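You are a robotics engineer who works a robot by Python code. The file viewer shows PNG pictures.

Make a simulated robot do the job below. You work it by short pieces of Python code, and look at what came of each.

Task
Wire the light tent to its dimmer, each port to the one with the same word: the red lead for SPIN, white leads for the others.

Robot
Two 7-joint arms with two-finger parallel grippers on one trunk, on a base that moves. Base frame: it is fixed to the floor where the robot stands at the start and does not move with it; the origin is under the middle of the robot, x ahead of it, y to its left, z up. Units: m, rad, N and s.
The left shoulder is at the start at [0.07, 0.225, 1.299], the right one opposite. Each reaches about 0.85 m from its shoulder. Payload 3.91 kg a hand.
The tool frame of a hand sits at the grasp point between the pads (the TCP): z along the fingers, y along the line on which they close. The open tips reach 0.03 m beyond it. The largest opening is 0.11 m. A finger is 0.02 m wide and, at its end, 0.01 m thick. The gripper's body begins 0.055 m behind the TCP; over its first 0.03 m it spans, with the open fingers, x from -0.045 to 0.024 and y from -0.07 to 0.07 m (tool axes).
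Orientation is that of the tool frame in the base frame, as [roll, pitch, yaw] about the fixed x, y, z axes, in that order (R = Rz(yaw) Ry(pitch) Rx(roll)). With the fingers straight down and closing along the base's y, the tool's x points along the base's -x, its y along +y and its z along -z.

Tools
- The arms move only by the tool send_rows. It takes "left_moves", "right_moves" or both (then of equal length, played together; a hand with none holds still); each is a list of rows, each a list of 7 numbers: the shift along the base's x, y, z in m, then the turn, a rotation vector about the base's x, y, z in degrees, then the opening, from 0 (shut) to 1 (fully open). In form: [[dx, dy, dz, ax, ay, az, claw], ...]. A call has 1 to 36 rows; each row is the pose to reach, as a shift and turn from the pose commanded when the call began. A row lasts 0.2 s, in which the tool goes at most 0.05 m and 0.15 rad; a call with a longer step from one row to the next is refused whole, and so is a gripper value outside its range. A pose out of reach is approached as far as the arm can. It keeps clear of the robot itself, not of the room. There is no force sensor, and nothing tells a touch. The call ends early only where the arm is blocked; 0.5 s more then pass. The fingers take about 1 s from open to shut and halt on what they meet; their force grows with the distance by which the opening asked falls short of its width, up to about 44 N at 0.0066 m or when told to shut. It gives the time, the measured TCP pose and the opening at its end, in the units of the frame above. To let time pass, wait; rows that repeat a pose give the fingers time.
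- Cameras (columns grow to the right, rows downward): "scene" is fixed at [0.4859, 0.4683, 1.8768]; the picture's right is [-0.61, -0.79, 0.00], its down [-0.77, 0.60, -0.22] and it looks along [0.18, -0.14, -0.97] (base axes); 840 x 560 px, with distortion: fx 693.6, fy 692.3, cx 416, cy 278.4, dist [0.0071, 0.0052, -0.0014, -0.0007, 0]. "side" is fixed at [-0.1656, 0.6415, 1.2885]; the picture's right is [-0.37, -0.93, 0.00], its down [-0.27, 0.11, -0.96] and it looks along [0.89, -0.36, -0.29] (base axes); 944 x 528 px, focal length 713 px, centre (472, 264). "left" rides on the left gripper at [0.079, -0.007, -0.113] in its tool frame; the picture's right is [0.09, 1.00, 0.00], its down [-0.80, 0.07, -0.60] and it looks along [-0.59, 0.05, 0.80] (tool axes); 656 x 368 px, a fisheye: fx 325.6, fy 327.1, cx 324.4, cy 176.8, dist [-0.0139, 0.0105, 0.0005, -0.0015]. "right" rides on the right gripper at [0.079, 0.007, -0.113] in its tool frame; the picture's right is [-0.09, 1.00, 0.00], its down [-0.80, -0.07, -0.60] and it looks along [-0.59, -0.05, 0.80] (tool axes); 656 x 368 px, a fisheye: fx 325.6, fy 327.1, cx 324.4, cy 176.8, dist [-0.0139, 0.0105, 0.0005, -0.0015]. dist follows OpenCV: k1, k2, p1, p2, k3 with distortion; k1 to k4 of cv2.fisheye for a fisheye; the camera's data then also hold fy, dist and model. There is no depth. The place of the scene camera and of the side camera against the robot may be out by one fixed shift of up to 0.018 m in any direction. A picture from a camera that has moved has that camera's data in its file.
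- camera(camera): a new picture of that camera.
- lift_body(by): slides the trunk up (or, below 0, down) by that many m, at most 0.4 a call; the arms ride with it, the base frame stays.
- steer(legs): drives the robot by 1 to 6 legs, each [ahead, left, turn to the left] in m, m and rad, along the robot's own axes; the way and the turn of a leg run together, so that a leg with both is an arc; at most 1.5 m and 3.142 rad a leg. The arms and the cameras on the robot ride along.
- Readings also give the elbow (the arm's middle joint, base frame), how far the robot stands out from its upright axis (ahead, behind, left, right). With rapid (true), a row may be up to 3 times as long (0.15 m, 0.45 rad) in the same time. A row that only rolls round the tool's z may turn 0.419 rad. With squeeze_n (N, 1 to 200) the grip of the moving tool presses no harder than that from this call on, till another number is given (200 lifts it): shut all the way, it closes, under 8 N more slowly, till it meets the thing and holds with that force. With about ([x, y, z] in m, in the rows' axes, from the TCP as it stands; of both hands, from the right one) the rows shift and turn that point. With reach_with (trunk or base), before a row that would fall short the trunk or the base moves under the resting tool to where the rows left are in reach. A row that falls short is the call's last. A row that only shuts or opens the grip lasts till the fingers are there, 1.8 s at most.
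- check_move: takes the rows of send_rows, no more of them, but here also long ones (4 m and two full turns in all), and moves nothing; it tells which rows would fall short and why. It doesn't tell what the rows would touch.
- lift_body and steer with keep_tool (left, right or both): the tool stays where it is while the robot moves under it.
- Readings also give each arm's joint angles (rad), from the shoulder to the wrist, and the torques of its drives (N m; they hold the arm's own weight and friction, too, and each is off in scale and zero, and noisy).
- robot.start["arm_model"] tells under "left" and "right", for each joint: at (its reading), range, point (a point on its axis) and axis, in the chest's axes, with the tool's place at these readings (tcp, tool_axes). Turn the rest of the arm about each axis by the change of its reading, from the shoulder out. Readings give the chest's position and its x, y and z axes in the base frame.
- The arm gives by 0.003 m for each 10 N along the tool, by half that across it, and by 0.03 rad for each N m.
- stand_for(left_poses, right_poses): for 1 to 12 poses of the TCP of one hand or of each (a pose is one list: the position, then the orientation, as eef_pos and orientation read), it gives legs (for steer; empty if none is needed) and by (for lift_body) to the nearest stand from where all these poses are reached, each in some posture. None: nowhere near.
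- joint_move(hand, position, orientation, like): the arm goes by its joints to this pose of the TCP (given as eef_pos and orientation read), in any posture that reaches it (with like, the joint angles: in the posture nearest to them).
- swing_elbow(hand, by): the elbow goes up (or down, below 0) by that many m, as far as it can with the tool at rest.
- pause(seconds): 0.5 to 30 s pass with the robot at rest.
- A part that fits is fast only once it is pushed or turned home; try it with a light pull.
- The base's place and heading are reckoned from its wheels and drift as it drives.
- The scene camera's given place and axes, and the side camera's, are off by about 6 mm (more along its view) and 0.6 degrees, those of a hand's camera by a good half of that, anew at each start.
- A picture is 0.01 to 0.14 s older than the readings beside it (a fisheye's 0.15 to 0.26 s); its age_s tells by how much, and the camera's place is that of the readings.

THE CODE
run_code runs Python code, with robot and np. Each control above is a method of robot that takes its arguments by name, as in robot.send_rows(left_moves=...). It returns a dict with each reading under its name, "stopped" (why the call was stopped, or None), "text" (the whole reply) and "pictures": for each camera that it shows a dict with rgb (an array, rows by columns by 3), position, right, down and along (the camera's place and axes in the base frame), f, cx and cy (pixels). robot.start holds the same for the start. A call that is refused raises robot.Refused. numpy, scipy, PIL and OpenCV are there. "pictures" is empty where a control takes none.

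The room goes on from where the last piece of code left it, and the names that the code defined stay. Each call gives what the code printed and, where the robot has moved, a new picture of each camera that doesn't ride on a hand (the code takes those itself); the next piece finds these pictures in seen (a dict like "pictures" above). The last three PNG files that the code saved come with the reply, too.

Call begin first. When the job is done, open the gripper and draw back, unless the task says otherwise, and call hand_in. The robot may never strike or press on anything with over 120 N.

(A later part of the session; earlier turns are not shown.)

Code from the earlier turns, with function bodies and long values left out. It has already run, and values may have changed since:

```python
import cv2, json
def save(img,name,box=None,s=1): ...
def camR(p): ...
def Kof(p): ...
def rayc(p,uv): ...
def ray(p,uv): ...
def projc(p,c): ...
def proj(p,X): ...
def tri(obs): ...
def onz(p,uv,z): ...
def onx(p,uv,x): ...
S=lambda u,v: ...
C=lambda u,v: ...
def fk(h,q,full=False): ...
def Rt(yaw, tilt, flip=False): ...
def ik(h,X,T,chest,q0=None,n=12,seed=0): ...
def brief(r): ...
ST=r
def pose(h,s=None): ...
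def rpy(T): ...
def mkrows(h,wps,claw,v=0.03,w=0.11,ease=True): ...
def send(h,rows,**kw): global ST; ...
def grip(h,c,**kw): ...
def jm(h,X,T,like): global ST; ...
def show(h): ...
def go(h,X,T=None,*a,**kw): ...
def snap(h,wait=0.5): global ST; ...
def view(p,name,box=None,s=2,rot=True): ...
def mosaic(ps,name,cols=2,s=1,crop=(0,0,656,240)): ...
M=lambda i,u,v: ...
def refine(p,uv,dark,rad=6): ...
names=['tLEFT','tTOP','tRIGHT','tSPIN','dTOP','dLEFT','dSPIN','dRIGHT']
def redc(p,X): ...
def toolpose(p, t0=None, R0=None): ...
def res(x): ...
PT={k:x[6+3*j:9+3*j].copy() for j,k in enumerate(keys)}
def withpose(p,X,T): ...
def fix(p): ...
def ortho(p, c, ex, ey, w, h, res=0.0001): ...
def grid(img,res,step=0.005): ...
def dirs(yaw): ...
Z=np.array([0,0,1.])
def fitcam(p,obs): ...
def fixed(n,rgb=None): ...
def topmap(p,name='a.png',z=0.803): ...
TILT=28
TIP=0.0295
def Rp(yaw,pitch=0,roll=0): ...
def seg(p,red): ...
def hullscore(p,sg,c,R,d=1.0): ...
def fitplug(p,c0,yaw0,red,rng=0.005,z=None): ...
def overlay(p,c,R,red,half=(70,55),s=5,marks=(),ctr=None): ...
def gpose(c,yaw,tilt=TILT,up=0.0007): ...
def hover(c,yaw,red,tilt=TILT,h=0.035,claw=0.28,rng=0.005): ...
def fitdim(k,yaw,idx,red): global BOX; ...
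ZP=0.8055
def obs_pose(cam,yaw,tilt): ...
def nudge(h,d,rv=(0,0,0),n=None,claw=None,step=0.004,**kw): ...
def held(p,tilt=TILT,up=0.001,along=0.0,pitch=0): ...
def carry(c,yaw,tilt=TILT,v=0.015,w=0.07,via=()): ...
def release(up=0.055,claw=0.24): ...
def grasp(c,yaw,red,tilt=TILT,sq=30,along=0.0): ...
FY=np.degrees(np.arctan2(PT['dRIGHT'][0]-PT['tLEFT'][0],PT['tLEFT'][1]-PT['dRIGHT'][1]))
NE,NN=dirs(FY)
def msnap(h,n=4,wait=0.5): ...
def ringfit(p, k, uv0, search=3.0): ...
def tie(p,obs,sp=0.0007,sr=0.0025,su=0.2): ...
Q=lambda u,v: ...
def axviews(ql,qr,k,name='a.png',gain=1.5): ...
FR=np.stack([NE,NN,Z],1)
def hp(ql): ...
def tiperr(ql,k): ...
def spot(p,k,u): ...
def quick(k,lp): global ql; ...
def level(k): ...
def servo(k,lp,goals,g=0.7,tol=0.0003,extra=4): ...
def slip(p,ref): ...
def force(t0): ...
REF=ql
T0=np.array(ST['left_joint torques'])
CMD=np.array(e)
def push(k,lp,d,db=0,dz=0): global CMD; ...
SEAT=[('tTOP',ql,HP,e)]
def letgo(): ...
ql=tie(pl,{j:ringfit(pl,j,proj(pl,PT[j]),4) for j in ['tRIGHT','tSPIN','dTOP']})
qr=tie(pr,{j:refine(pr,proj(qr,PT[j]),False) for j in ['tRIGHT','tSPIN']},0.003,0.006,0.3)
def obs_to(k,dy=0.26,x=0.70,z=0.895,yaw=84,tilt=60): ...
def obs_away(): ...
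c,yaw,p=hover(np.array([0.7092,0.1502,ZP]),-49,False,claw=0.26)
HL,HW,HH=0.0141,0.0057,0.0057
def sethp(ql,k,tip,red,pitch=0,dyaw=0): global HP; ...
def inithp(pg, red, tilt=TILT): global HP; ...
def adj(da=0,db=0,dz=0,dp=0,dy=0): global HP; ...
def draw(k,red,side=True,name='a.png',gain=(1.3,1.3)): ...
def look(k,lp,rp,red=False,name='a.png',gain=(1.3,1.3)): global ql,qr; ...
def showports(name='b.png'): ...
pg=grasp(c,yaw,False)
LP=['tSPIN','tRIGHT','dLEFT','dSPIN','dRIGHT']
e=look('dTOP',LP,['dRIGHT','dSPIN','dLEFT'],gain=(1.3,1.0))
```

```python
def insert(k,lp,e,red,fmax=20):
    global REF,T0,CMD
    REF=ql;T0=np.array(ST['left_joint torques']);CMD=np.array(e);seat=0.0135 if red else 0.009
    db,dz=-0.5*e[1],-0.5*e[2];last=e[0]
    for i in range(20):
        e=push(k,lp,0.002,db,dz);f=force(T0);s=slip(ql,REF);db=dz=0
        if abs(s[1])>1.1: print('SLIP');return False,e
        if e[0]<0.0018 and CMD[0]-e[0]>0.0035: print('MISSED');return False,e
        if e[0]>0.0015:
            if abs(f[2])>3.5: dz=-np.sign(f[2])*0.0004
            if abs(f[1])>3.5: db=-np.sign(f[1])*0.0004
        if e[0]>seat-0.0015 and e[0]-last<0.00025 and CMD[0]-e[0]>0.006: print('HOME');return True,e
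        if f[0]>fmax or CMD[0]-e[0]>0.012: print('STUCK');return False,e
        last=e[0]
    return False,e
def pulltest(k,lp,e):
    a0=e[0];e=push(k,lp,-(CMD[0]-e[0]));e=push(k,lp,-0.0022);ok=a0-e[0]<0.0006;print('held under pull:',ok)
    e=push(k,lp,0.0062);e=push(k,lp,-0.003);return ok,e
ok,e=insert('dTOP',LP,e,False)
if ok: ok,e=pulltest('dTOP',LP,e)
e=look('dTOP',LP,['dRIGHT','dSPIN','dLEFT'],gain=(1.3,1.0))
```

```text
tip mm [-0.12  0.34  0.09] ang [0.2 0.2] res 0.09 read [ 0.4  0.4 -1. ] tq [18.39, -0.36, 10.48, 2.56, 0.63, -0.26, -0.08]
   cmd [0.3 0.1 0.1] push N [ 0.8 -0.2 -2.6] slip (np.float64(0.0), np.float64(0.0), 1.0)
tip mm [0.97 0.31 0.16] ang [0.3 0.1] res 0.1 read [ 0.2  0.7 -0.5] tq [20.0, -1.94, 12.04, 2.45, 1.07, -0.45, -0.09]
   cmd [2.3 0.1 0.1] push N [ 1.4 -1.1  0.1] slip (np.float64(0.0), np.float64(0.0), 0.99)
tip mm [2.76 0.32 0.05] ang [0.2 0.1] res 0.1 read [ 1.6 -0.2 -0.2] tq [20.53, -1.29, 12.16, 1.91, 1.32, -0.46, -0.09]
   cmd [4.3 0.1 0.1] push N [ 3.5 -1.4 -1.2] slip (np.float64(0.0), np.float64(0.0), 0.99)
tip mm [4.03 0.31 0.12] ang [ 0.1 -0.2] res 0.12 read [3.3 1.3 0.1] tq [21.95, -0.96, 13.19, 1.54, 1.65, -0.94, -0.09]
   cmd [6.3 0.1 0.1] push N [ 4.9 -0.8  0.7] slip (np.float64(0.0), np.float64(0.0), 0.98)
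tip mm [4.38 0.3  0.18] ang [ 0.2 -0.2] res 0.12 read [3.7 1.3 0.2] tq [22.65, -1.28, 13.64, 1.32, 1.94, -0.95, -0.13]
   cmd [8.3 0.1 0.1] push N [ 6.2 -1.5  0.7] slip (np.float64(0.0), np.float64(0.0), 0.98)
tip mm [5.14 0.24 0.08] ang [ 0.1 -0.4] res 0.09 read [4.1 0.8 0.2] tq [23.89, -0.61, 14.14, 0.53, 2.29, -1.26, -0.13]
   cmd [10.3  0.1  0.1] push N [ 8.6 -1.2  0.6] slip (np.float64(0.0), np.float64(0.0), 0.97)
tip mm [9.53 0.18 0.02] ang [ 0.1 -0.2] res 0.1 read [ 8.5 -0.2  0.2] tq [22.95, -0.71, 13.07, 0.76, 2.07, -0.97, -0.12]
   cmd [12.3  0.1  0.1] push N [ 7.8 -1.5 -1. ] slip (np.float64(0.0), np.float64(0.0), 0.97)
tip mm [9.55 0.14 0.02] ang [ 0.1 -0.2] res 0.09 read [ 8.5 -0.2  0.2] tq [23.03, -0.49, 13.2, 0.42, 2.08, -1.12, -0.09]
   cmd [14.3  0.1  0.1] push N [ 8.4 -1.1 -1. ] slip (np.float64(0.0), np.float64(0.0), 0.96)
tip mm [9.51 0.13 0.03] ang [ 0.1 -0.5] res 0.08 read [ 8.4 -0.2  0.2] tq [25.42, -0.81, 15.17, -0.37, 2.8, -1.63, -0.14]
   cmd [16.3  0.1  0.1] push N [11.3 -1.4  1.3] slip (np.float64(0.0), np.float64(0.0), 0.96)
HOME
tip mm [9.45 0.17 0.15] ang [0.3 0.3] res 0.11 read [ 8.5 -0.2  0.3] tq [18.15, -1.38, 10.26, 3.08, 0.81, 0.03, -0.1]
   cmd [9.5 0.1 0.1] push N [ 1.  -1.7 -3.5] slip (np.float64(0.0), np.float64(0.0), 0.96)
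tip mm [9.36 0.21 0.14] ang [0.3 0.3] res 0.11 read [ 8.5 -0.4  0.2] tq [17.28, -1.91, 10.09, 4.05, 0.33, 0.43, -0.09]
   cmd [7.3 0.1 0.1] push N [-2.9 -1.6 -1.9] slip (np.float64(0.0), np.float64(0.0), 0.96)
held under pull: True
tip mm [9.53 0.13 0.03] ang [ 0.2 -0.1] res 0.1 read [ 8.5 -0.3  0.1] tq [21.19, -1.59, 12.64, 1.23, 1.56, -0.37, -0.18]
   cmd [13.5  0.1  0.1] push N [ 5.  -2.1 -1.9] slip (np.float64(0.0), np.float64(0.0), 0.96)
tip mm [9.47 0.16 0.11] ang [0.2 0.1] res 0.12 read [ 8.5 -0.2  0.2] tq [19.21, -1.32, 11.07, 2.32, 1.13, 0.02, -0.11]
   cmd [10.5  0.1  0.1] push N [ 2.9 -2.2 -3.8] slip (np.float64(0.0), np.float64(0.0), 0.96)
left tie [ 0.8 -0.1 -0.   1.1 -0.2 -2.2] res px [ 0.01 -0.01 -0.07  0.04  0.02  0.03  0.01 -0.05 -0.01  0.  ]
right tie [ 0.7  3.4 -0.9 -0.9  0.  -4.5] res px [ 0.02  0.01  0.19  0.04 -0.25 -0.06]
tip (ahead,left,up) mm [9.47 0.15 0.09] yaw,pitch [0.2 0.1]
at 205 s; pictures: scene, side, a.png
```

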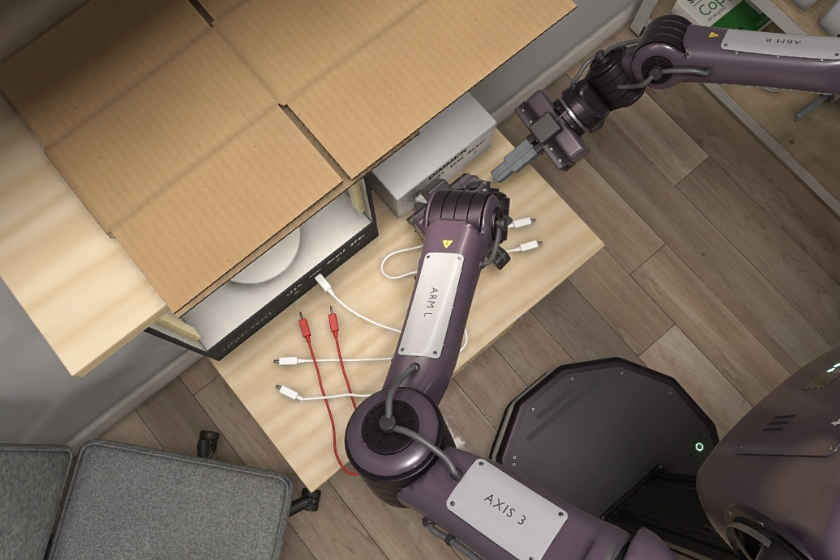

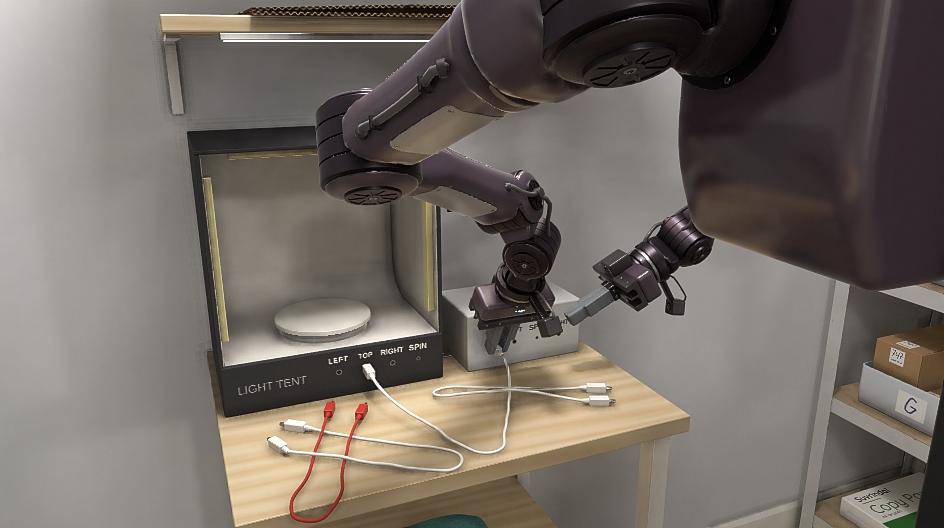

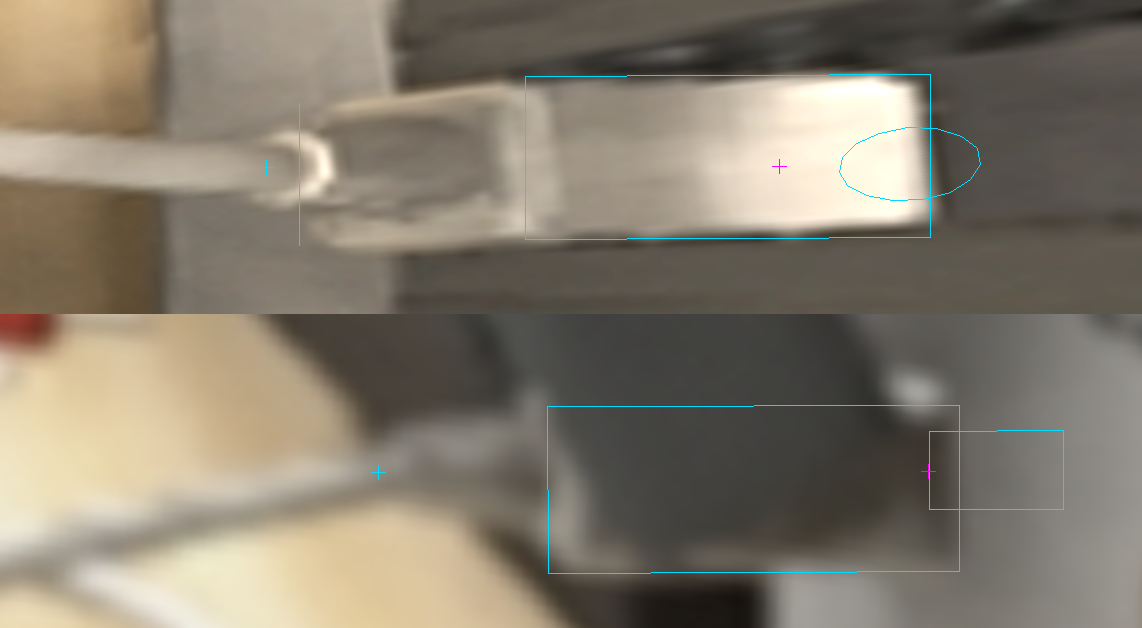

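```python
SEAT.append(('dTOP',ql,HP,e))
letgo();obs_away()
go('left',[0.66,0.24,0.95],Rt(-10,0));pv=fix(snap('left'))
save(ortho(pv,[0.67,0.24,0.803],[0,-1,0],[1,0,0],0.34,0.22,0.0003),'b.png')
def left_away(): go('left',[0.60,0.62,0.98],Rt(-30,15))
left_away();show('left');topmap(fixed('scene'),'a.png')
```

```text
left [0.5975 0.621  0.9795] [-179.68   15.01  150.29] w 0.0228 q [ 1.47  1.54 -1.74  1.75 -1.05  0.03  1.26] elbow [0.2632, 0.6921, 1.3115]
at 216 s; pictures: scene, side, b.png, a.png
```

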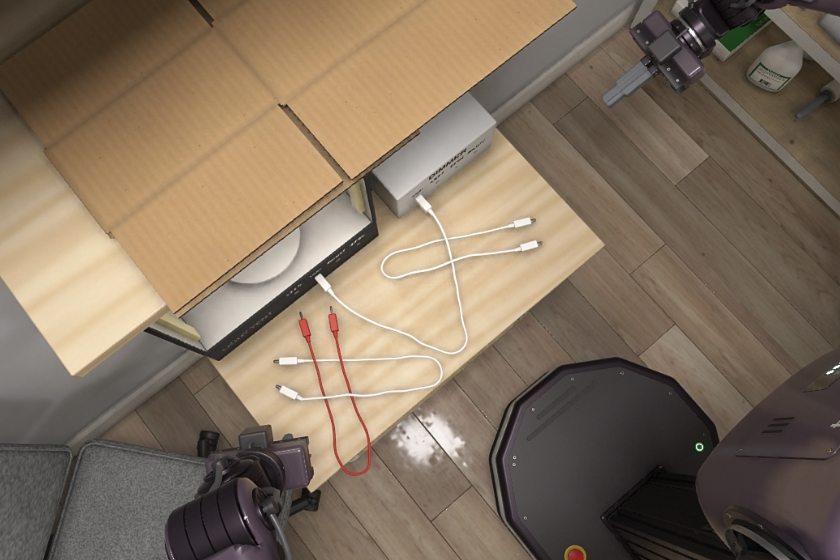

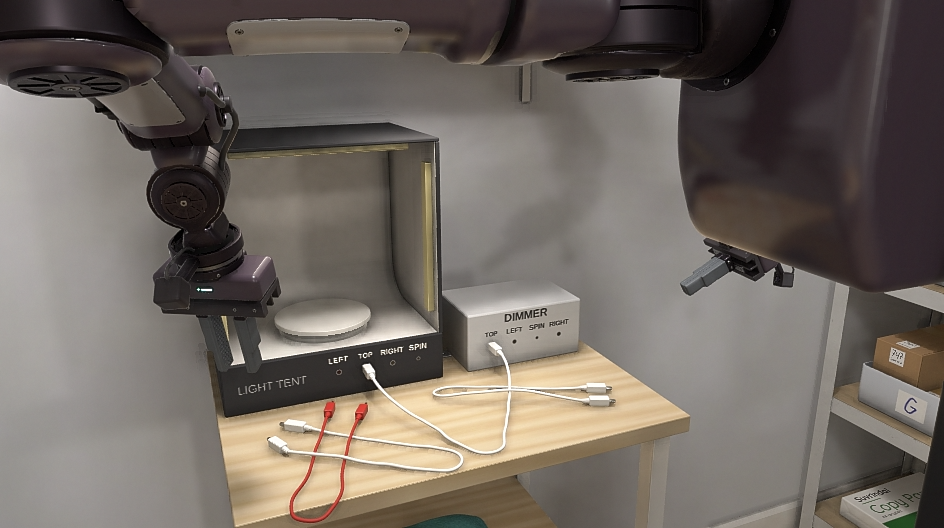

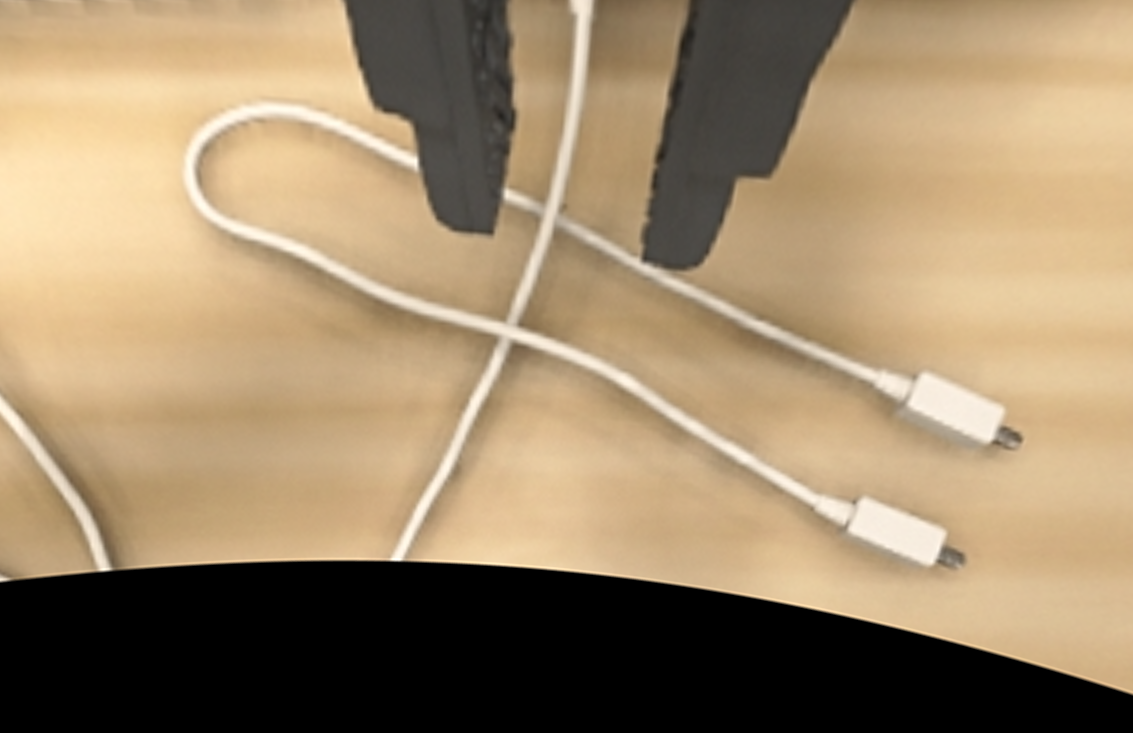

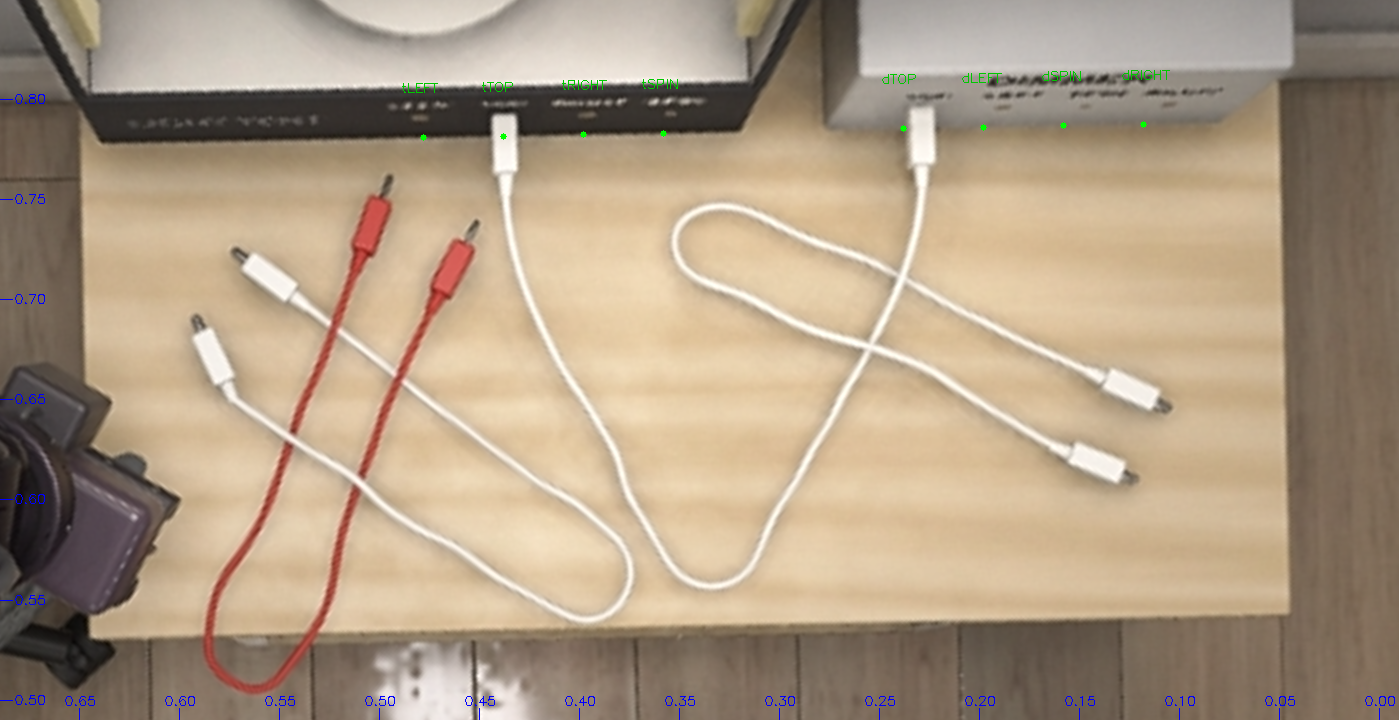

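```python
go('left',[0.62,0.3,0.95],Rt(-80,5))
c,yaw,p=hover(np.array([0.619,0.142,ZP]),-113,False,tilt=0,claw=0.26);show('left')
WP=[([0.59,0.15,0.82],-145),([0.565,0.18,0.82],-190),([0.56,0.215,0.82],-240),([0.575,0.24,0.82],-285),([0.592,0.245,0.82],-320)]
rows=mkrows('left',[gpose(a,b,0) for a,b in WP],0.26,v=0.03,w=0.14)
print(len(rows),robot.check_move(left_moves=rows)['text'])
```

```text
plug [0.619  0.144  0.8055] -113.9 score 0.43
left [0.6205 0.1428 0.871 ] [-179.91    0.11   66.86] w 0.029 q [ 1.38  0.04 -1.95  1.27 -1.15 -0.07  0.85] elbow [0.5279, 0.3907, 1.2575]
28 left hand would fall short: row 25, 26, 27, 28 (row 25: joint 5, 7 at its end (1 is at the shoulder); short by 0.002 m and 0.541 rad; another posture of the arm reaches the last pose; with reach_with the robot looks for a place from which the rows are in reach)
at 221 s; pictures: scene, side, a.png
```

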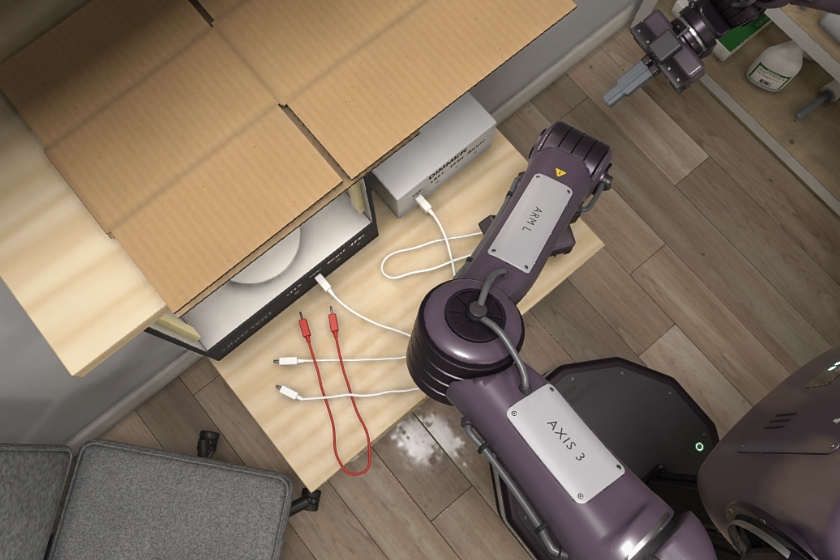

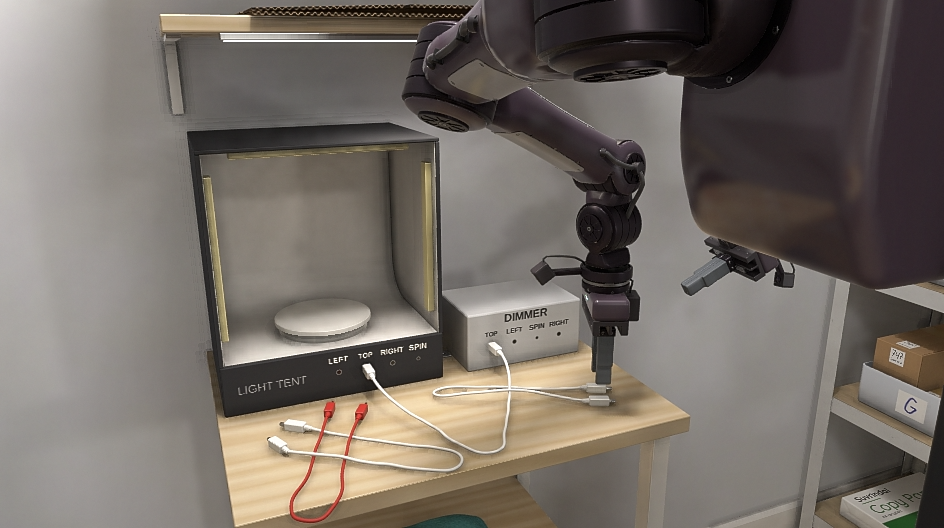

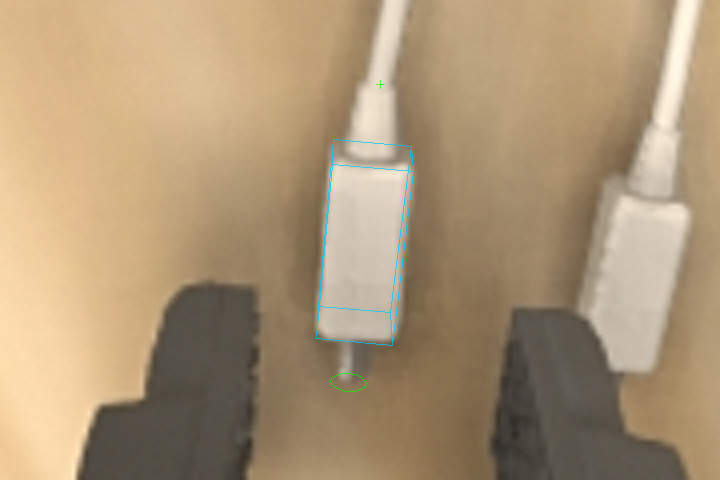

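```python
def grasp(c,yaw,red,tilt=TILT,sq=30,along=0.0,up=0.0005,tyaw=0):
    e,n=dirs(yaw)
    X,T=gpose(c+e*along,yaw+tyaw,tilt,up=up+0.0045);go('left',X,T,v=0.01)
    p=fix(snap('left'));c2,y2,sc=fitplug(p,c,yaw,red,0.0025)
    X2,T2=gpose(c2+e*along,yaw+tyaw,tilt,up=up);d=X2-p['Xf']
    print('pre-grasp: plug',c2,round(y2,1),'score',round(sc,2),'step',d)
    if np.linalg.norm(d[:2])>0.005 or abs(y2-yaw)>9 or sc<0.17:
        save(overlay(p,c2,Rp(y2),red),'a.png');raise Exception('check the plug fit')
    nudge('left',d)
    grip('left',0.0,squeeze_n=sq);p1=fix(snap('left'));print('width',ST['left_gripper_width'],'tool',p1['Xf'])
    assert 0.009<ST['left_gripper_width']<0.0135
    return p1
pg=grasp(c,yaw,False,tilt=0,up=-0.002)
nudge('left',[0,0,0.01],step=0.005)
for a,b in [([0.592,0.15,0.813],-145),([0.57,0.175,0.813],-190),([0.565,0.205,0.813],-235),([0.578,0.232,0.811],-275)]:
    carry(a,b,tilt=0,v=0.01,w=0.1)
show('left')
carry([0.578,0.232,ZP-0.002],-275,tilt=0,v=0.004);release(up=0.04,claw=0.3)
p=fix(snap('left'));view(p,'a.png',(100,0,560,230))
```

```text
pre-grasp: plug [0.6194 0.144  0.8055] -113.6 score 0.35 step [ 0.0012  0.0016 -0.0045]
width 0.0107 tool [0.6193 0.1439 0.833 ]
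SHORT left [-0.0018 -0.0024  0.0014] 0.005 
SHORT left [-0.0009  0.0006 -0.003 ] 0.006 
left [0.5798 0.2326 0.8437] [179.97   0.   -94.94] w 0.0107 q [ 1.48  0.26 -2.19  1.6  -0.93 -0.11 -1.9 ] elbow [0.5251, 0.4568, 1.2817]
at 239 s; pictures: scene, side, a.png
```

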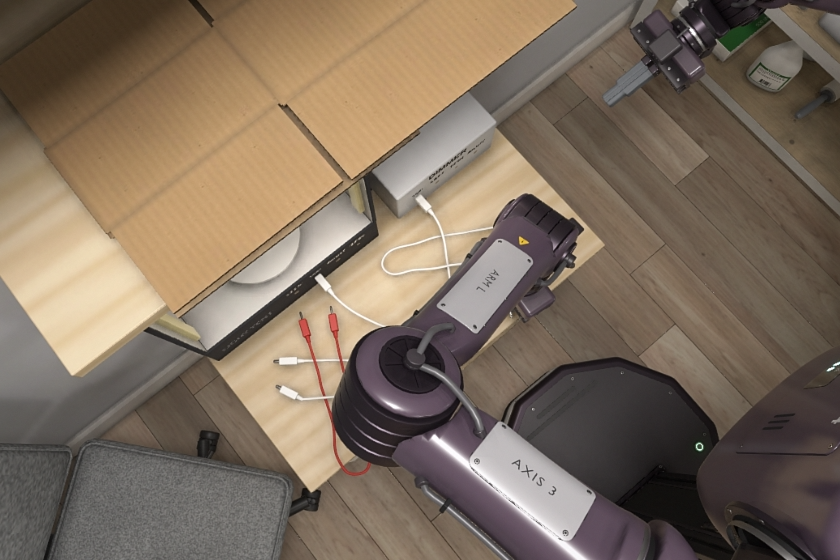

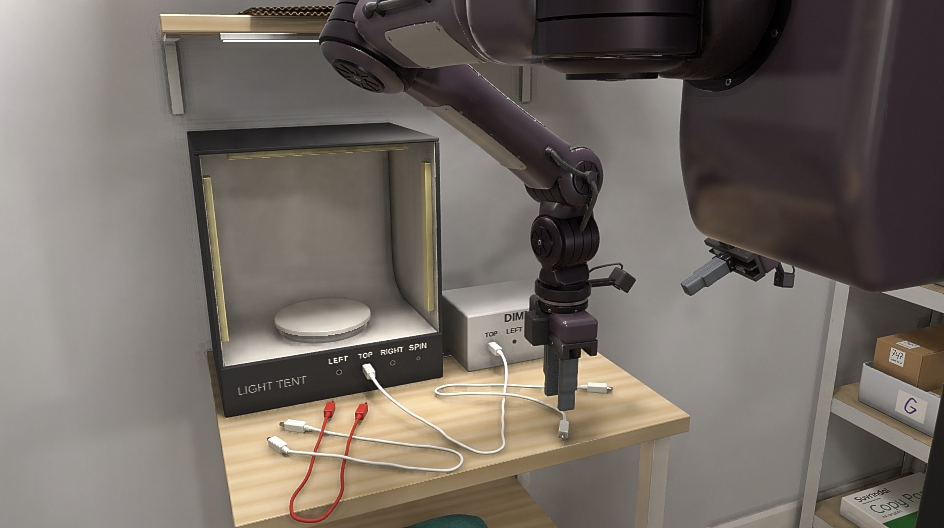

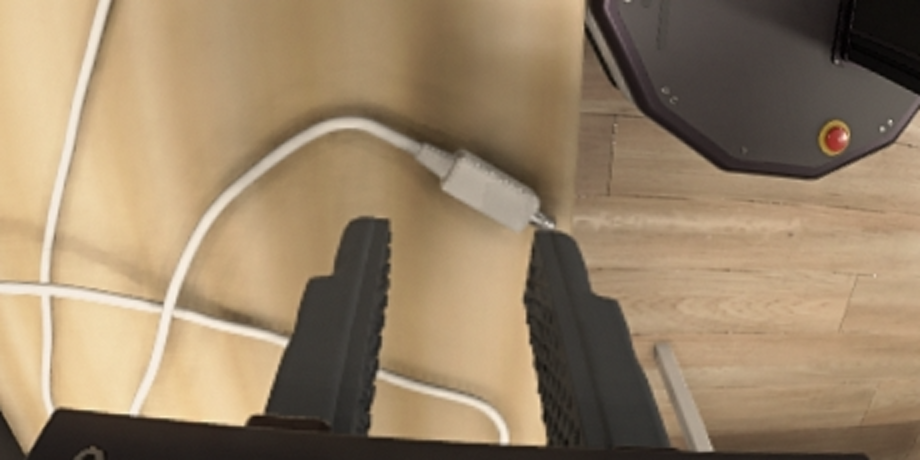

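```python
c0=onz(p,(100+490/2,192/2),ZP+0.002);c0[2]=ZP;tp=onz(p,(100+550/2,222/2),ZP);bt=onz(p,(100+420/2,151/2),ZP)
y0=np.degrees(np.arctan2(*(tp-bt)[[1,0]]));print(c0,y0)
c,yaw,sc=fitplug(p,c0,y0,False);print(c,yaw,sc)
go('left',[0.575,0.228,0.89],Rt(-200,0));go('left',[0.57,0.228,0.89],Rt(-110,0))
c,yaw,p=hover(c,yaw-180,False,tilt=0,claw=0.26);show('left')
```

```text
[0.5683 0.2291 0.8055] 150.0625908276608
[0.5683 0.2292 0.8055] 148.16451924271126 0.46529339636839023
plug [0.5676 0.2283 0.8055] -32.9 score 0.4
left [0.5675 0.2283 0.8709] [179.74   0.17 147.99] w 0.029 q [ 1.27  0.4  -1.82  1.66 -1.23 -0.31  2.25] elbow [0.5044, 0.494, 1.2314]
at 249 s; pictures: scene, side, a.png
```

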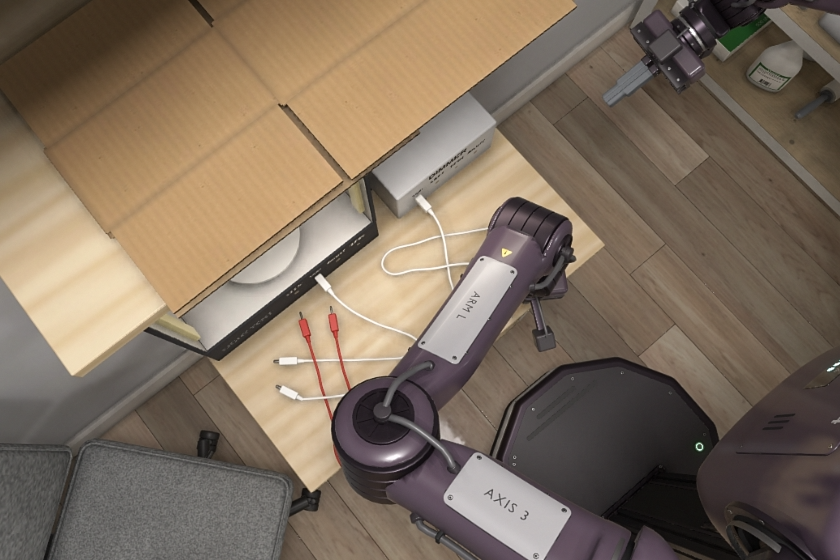

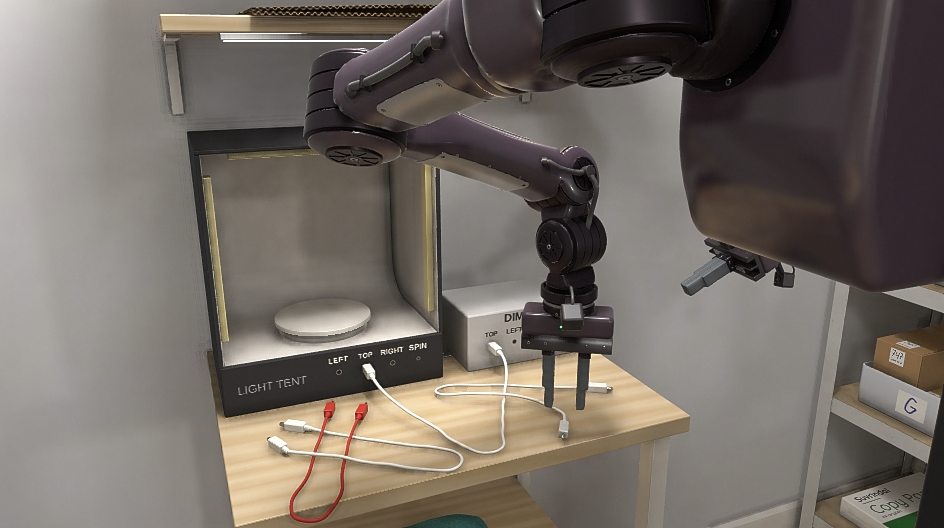

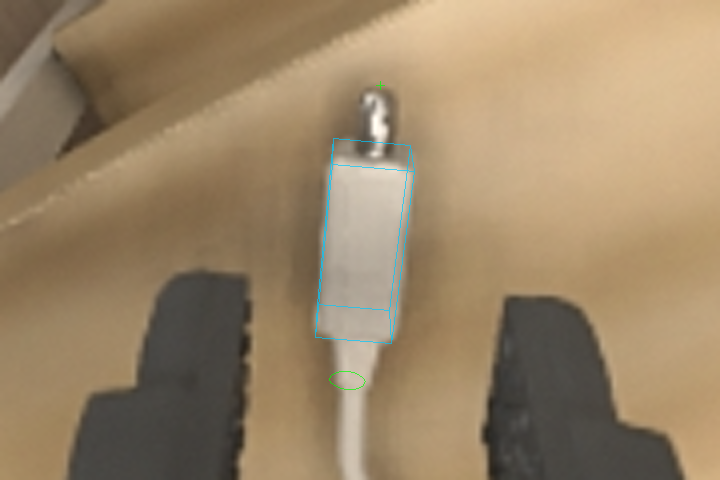

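```python
pg=grasp(c,yaw,False,tilt=0,up=-0.002)
nudge('left',[0,0,0.018],step=0.006)
for a,b in [([0.565,0.265,0.825],-65),([0.582,0.315,0.825],-100),([0.615,0.345,0.822],-140),([0.648,0.35,0.818],-180),([0.657,0.342,0.814],-215)]:
    carry(a,b,tilt=0,v=0.01,w=0.1)
show('left');p=fix(snap('left'));view(p,'a.png',(0,0,656,230));save(fixed('side')['rgb'],'b.png',(330,320,640,490),4)
```

```text
pre-grasp: plug [0.5674 0.2289 0.8055] -33.6 score 0.29 step [ 0.0002 -0.0003 -0.0048]
width 0.0112 tool [0.5673 0.2291 0.833 ]
left [0.6577 0.3417 0.8442] [179.97   0.06 -34.89] w 0.0112 q [ 1.52  0.45 -2.24  1.44 -0.88  0.04 -1.17] elbow [0.5112, 0.5094, 1.2925]
at 265 s; pictures: scene, side, a.png, b.png
```

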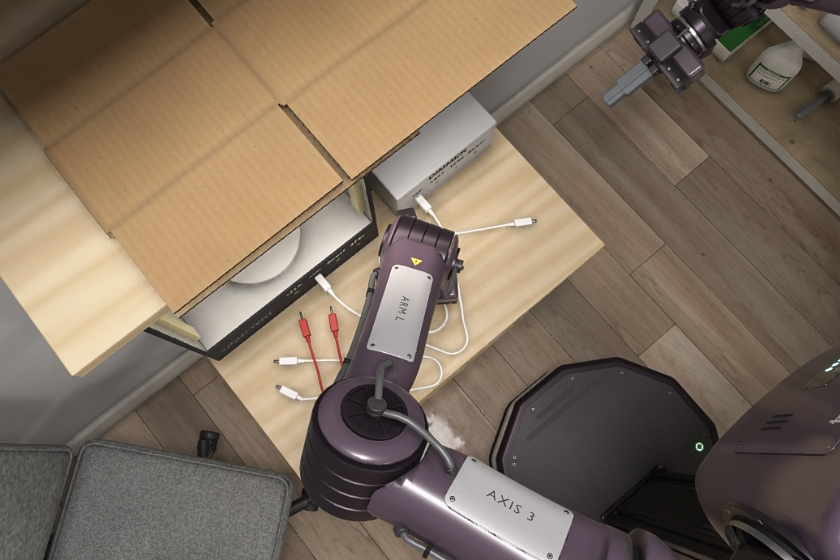

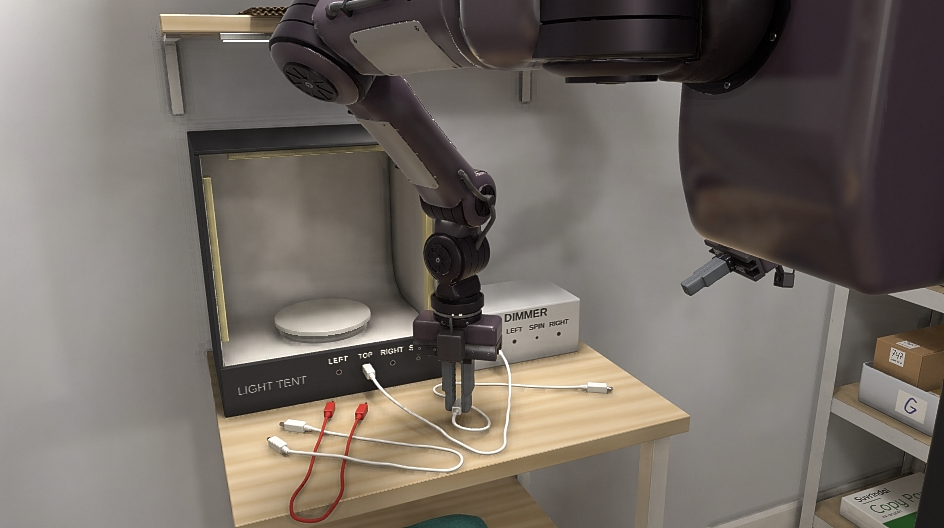

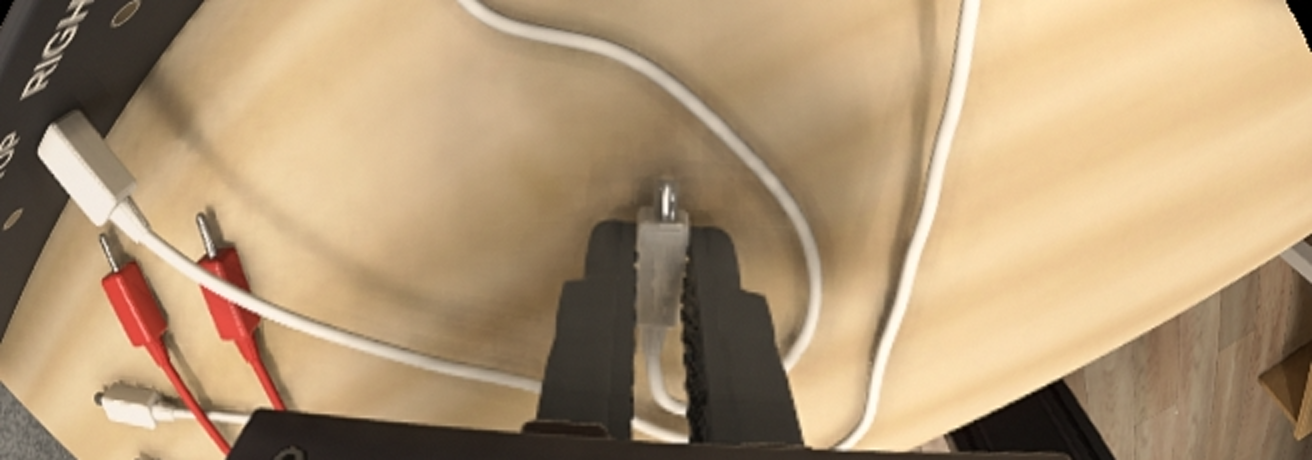

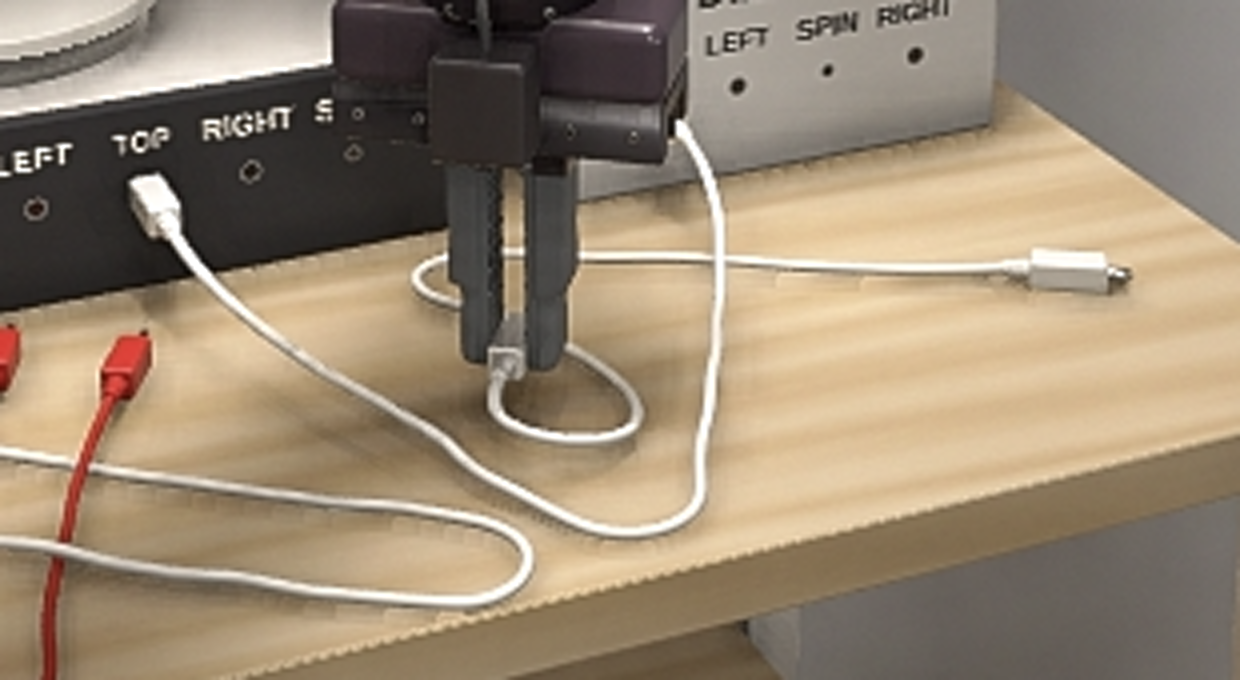

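```python
carry([0.66,0.338,0.812],-238,tilt=0,v=0.01,w=0.1)
carry([0.662,0.352,0.811],-190,tilt=0,v=0.01,w=0.1)
carry([0.662,0.352,ZP-0.002],-190,tilt=0,v=0.004);release(up=0.05,claw=0.3)
go('left',[0.655,0.352,0.90],Rt(-95,0));go('left',[0.645,0.352,0.89],Rt(0,15));show('left')
p=fix(snap('left'));save(grid(ortho(p,[0.68,0.35,ZP],[0,-1,0],[1,0,0],0.2,0.14,0.0002),0.0002,0.02),'a.png')
```

```text
left [0.6444 0.3512 0.8915] [179.74  15.01 179.97] w 0.033 q [ 1.05  0.8  -1.47  1.74 -1.14 -0.6   2.34] elbow [0.425, 0.5947, 1.2086]
at 279 s; pictures: scene, side, a.png
```

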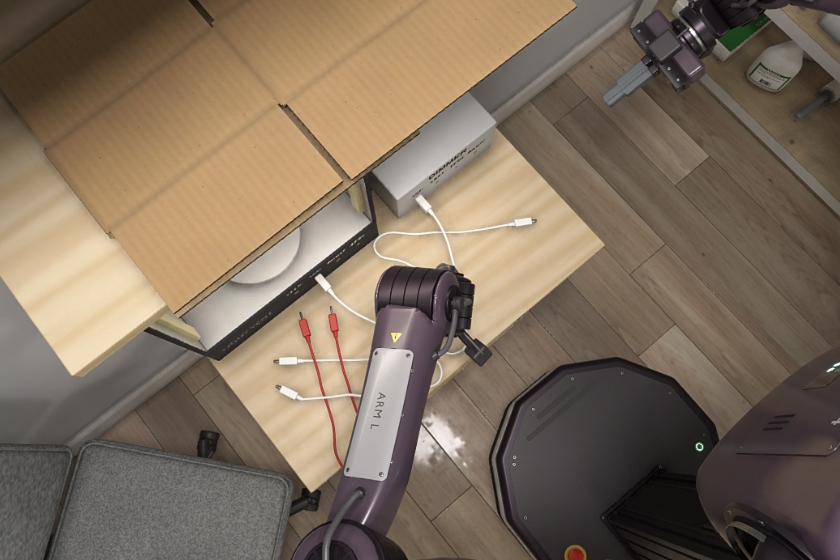

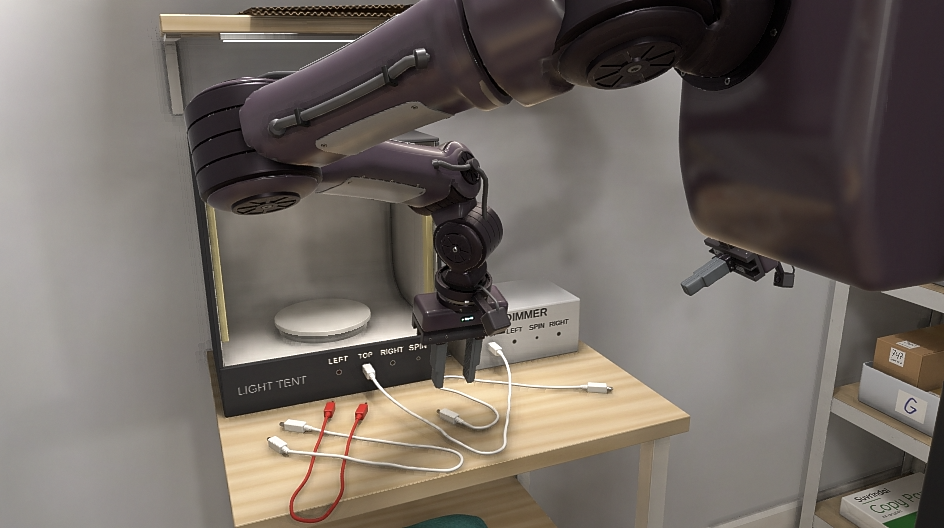

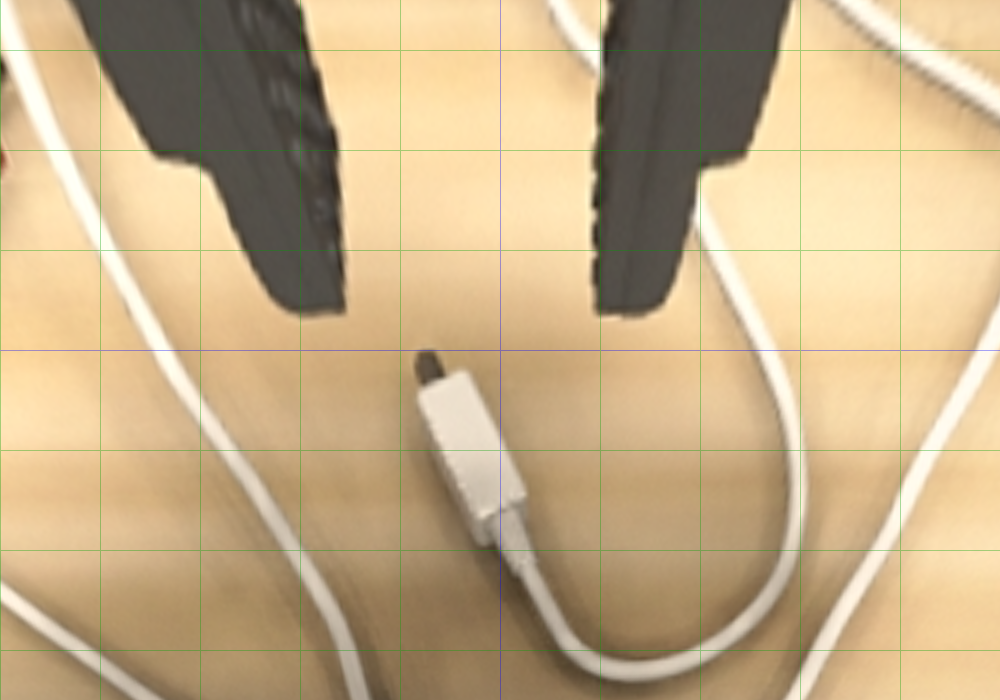

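```python
c,yaw,sc=fitplug(p,np.array([0.659,0.356,ZP]),26,False);print(c,yaw,sc)
c,yaw,p=hover(c,yaw,False,claw=0.24);show('left')
pg=grasp(c,yaw,False);inithp(pg,False)
nudge('left',[0,0,0.015],step=0.006)
carry(PT['tRIGHT']-NE*0.0385,FY,via=[([0.70,0.385,0.838],12)],v=0.01);show('left')
obs_to('tRIGHT')
LP=['tLEFT','tSPIN','dLEFT','dSPIN']
e=look('tRIGHT',LP,['tSPIN','tRIGHT']);showports()
```

```text
[0.6582 0.3553 0.8055] 25.099273872924062 0.4544676894268487
plug [0.6593 0.356  0.8055] 25.2 score 0.48
left [0.6467 0.3498 0.8661] [ 179.74   27.73 -155.16] w 0.0269 q [ 0.94  0.7  -1.48  1.71 -1.1  -0.98  2.78] elbow [0.4302, 0.5715, 1.1768]
pre-grasp: plug [0.6585 0.3545 0.8055] 25.2 score 0.45 step [-0.0004 -0.0007 -0.005 ]
width 0.0108 tool [0.6461 0.3491 0.8318]
left [0.7297 0.3967 0.8676] [-179.79   28.36 -178.71] w 0.0108 q [ 1.09  0.83 -1.62  1.55 -0.68 -0.58  2.04] elbow [0.424, 0.6033, 1.2198]
left tie [ 0.8 -0.3 -0.7  1.6  0.2 -2.4] res px [-0.11  0.03  0.08 -0.02  0.02 -0.03 -0.03 -0.01]
right tie [ 0.6  1.1 -0.2 -0.5 -0.1 -3.2] res px [ 0.16  0.02 -0.19 -0.03]
tip (ahead,left,up) mm [-15.13   0.68   2.01] yaw,pitch [0.1 0.3]
at 295 s; pictures: scene, side, a.png, b.png
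```

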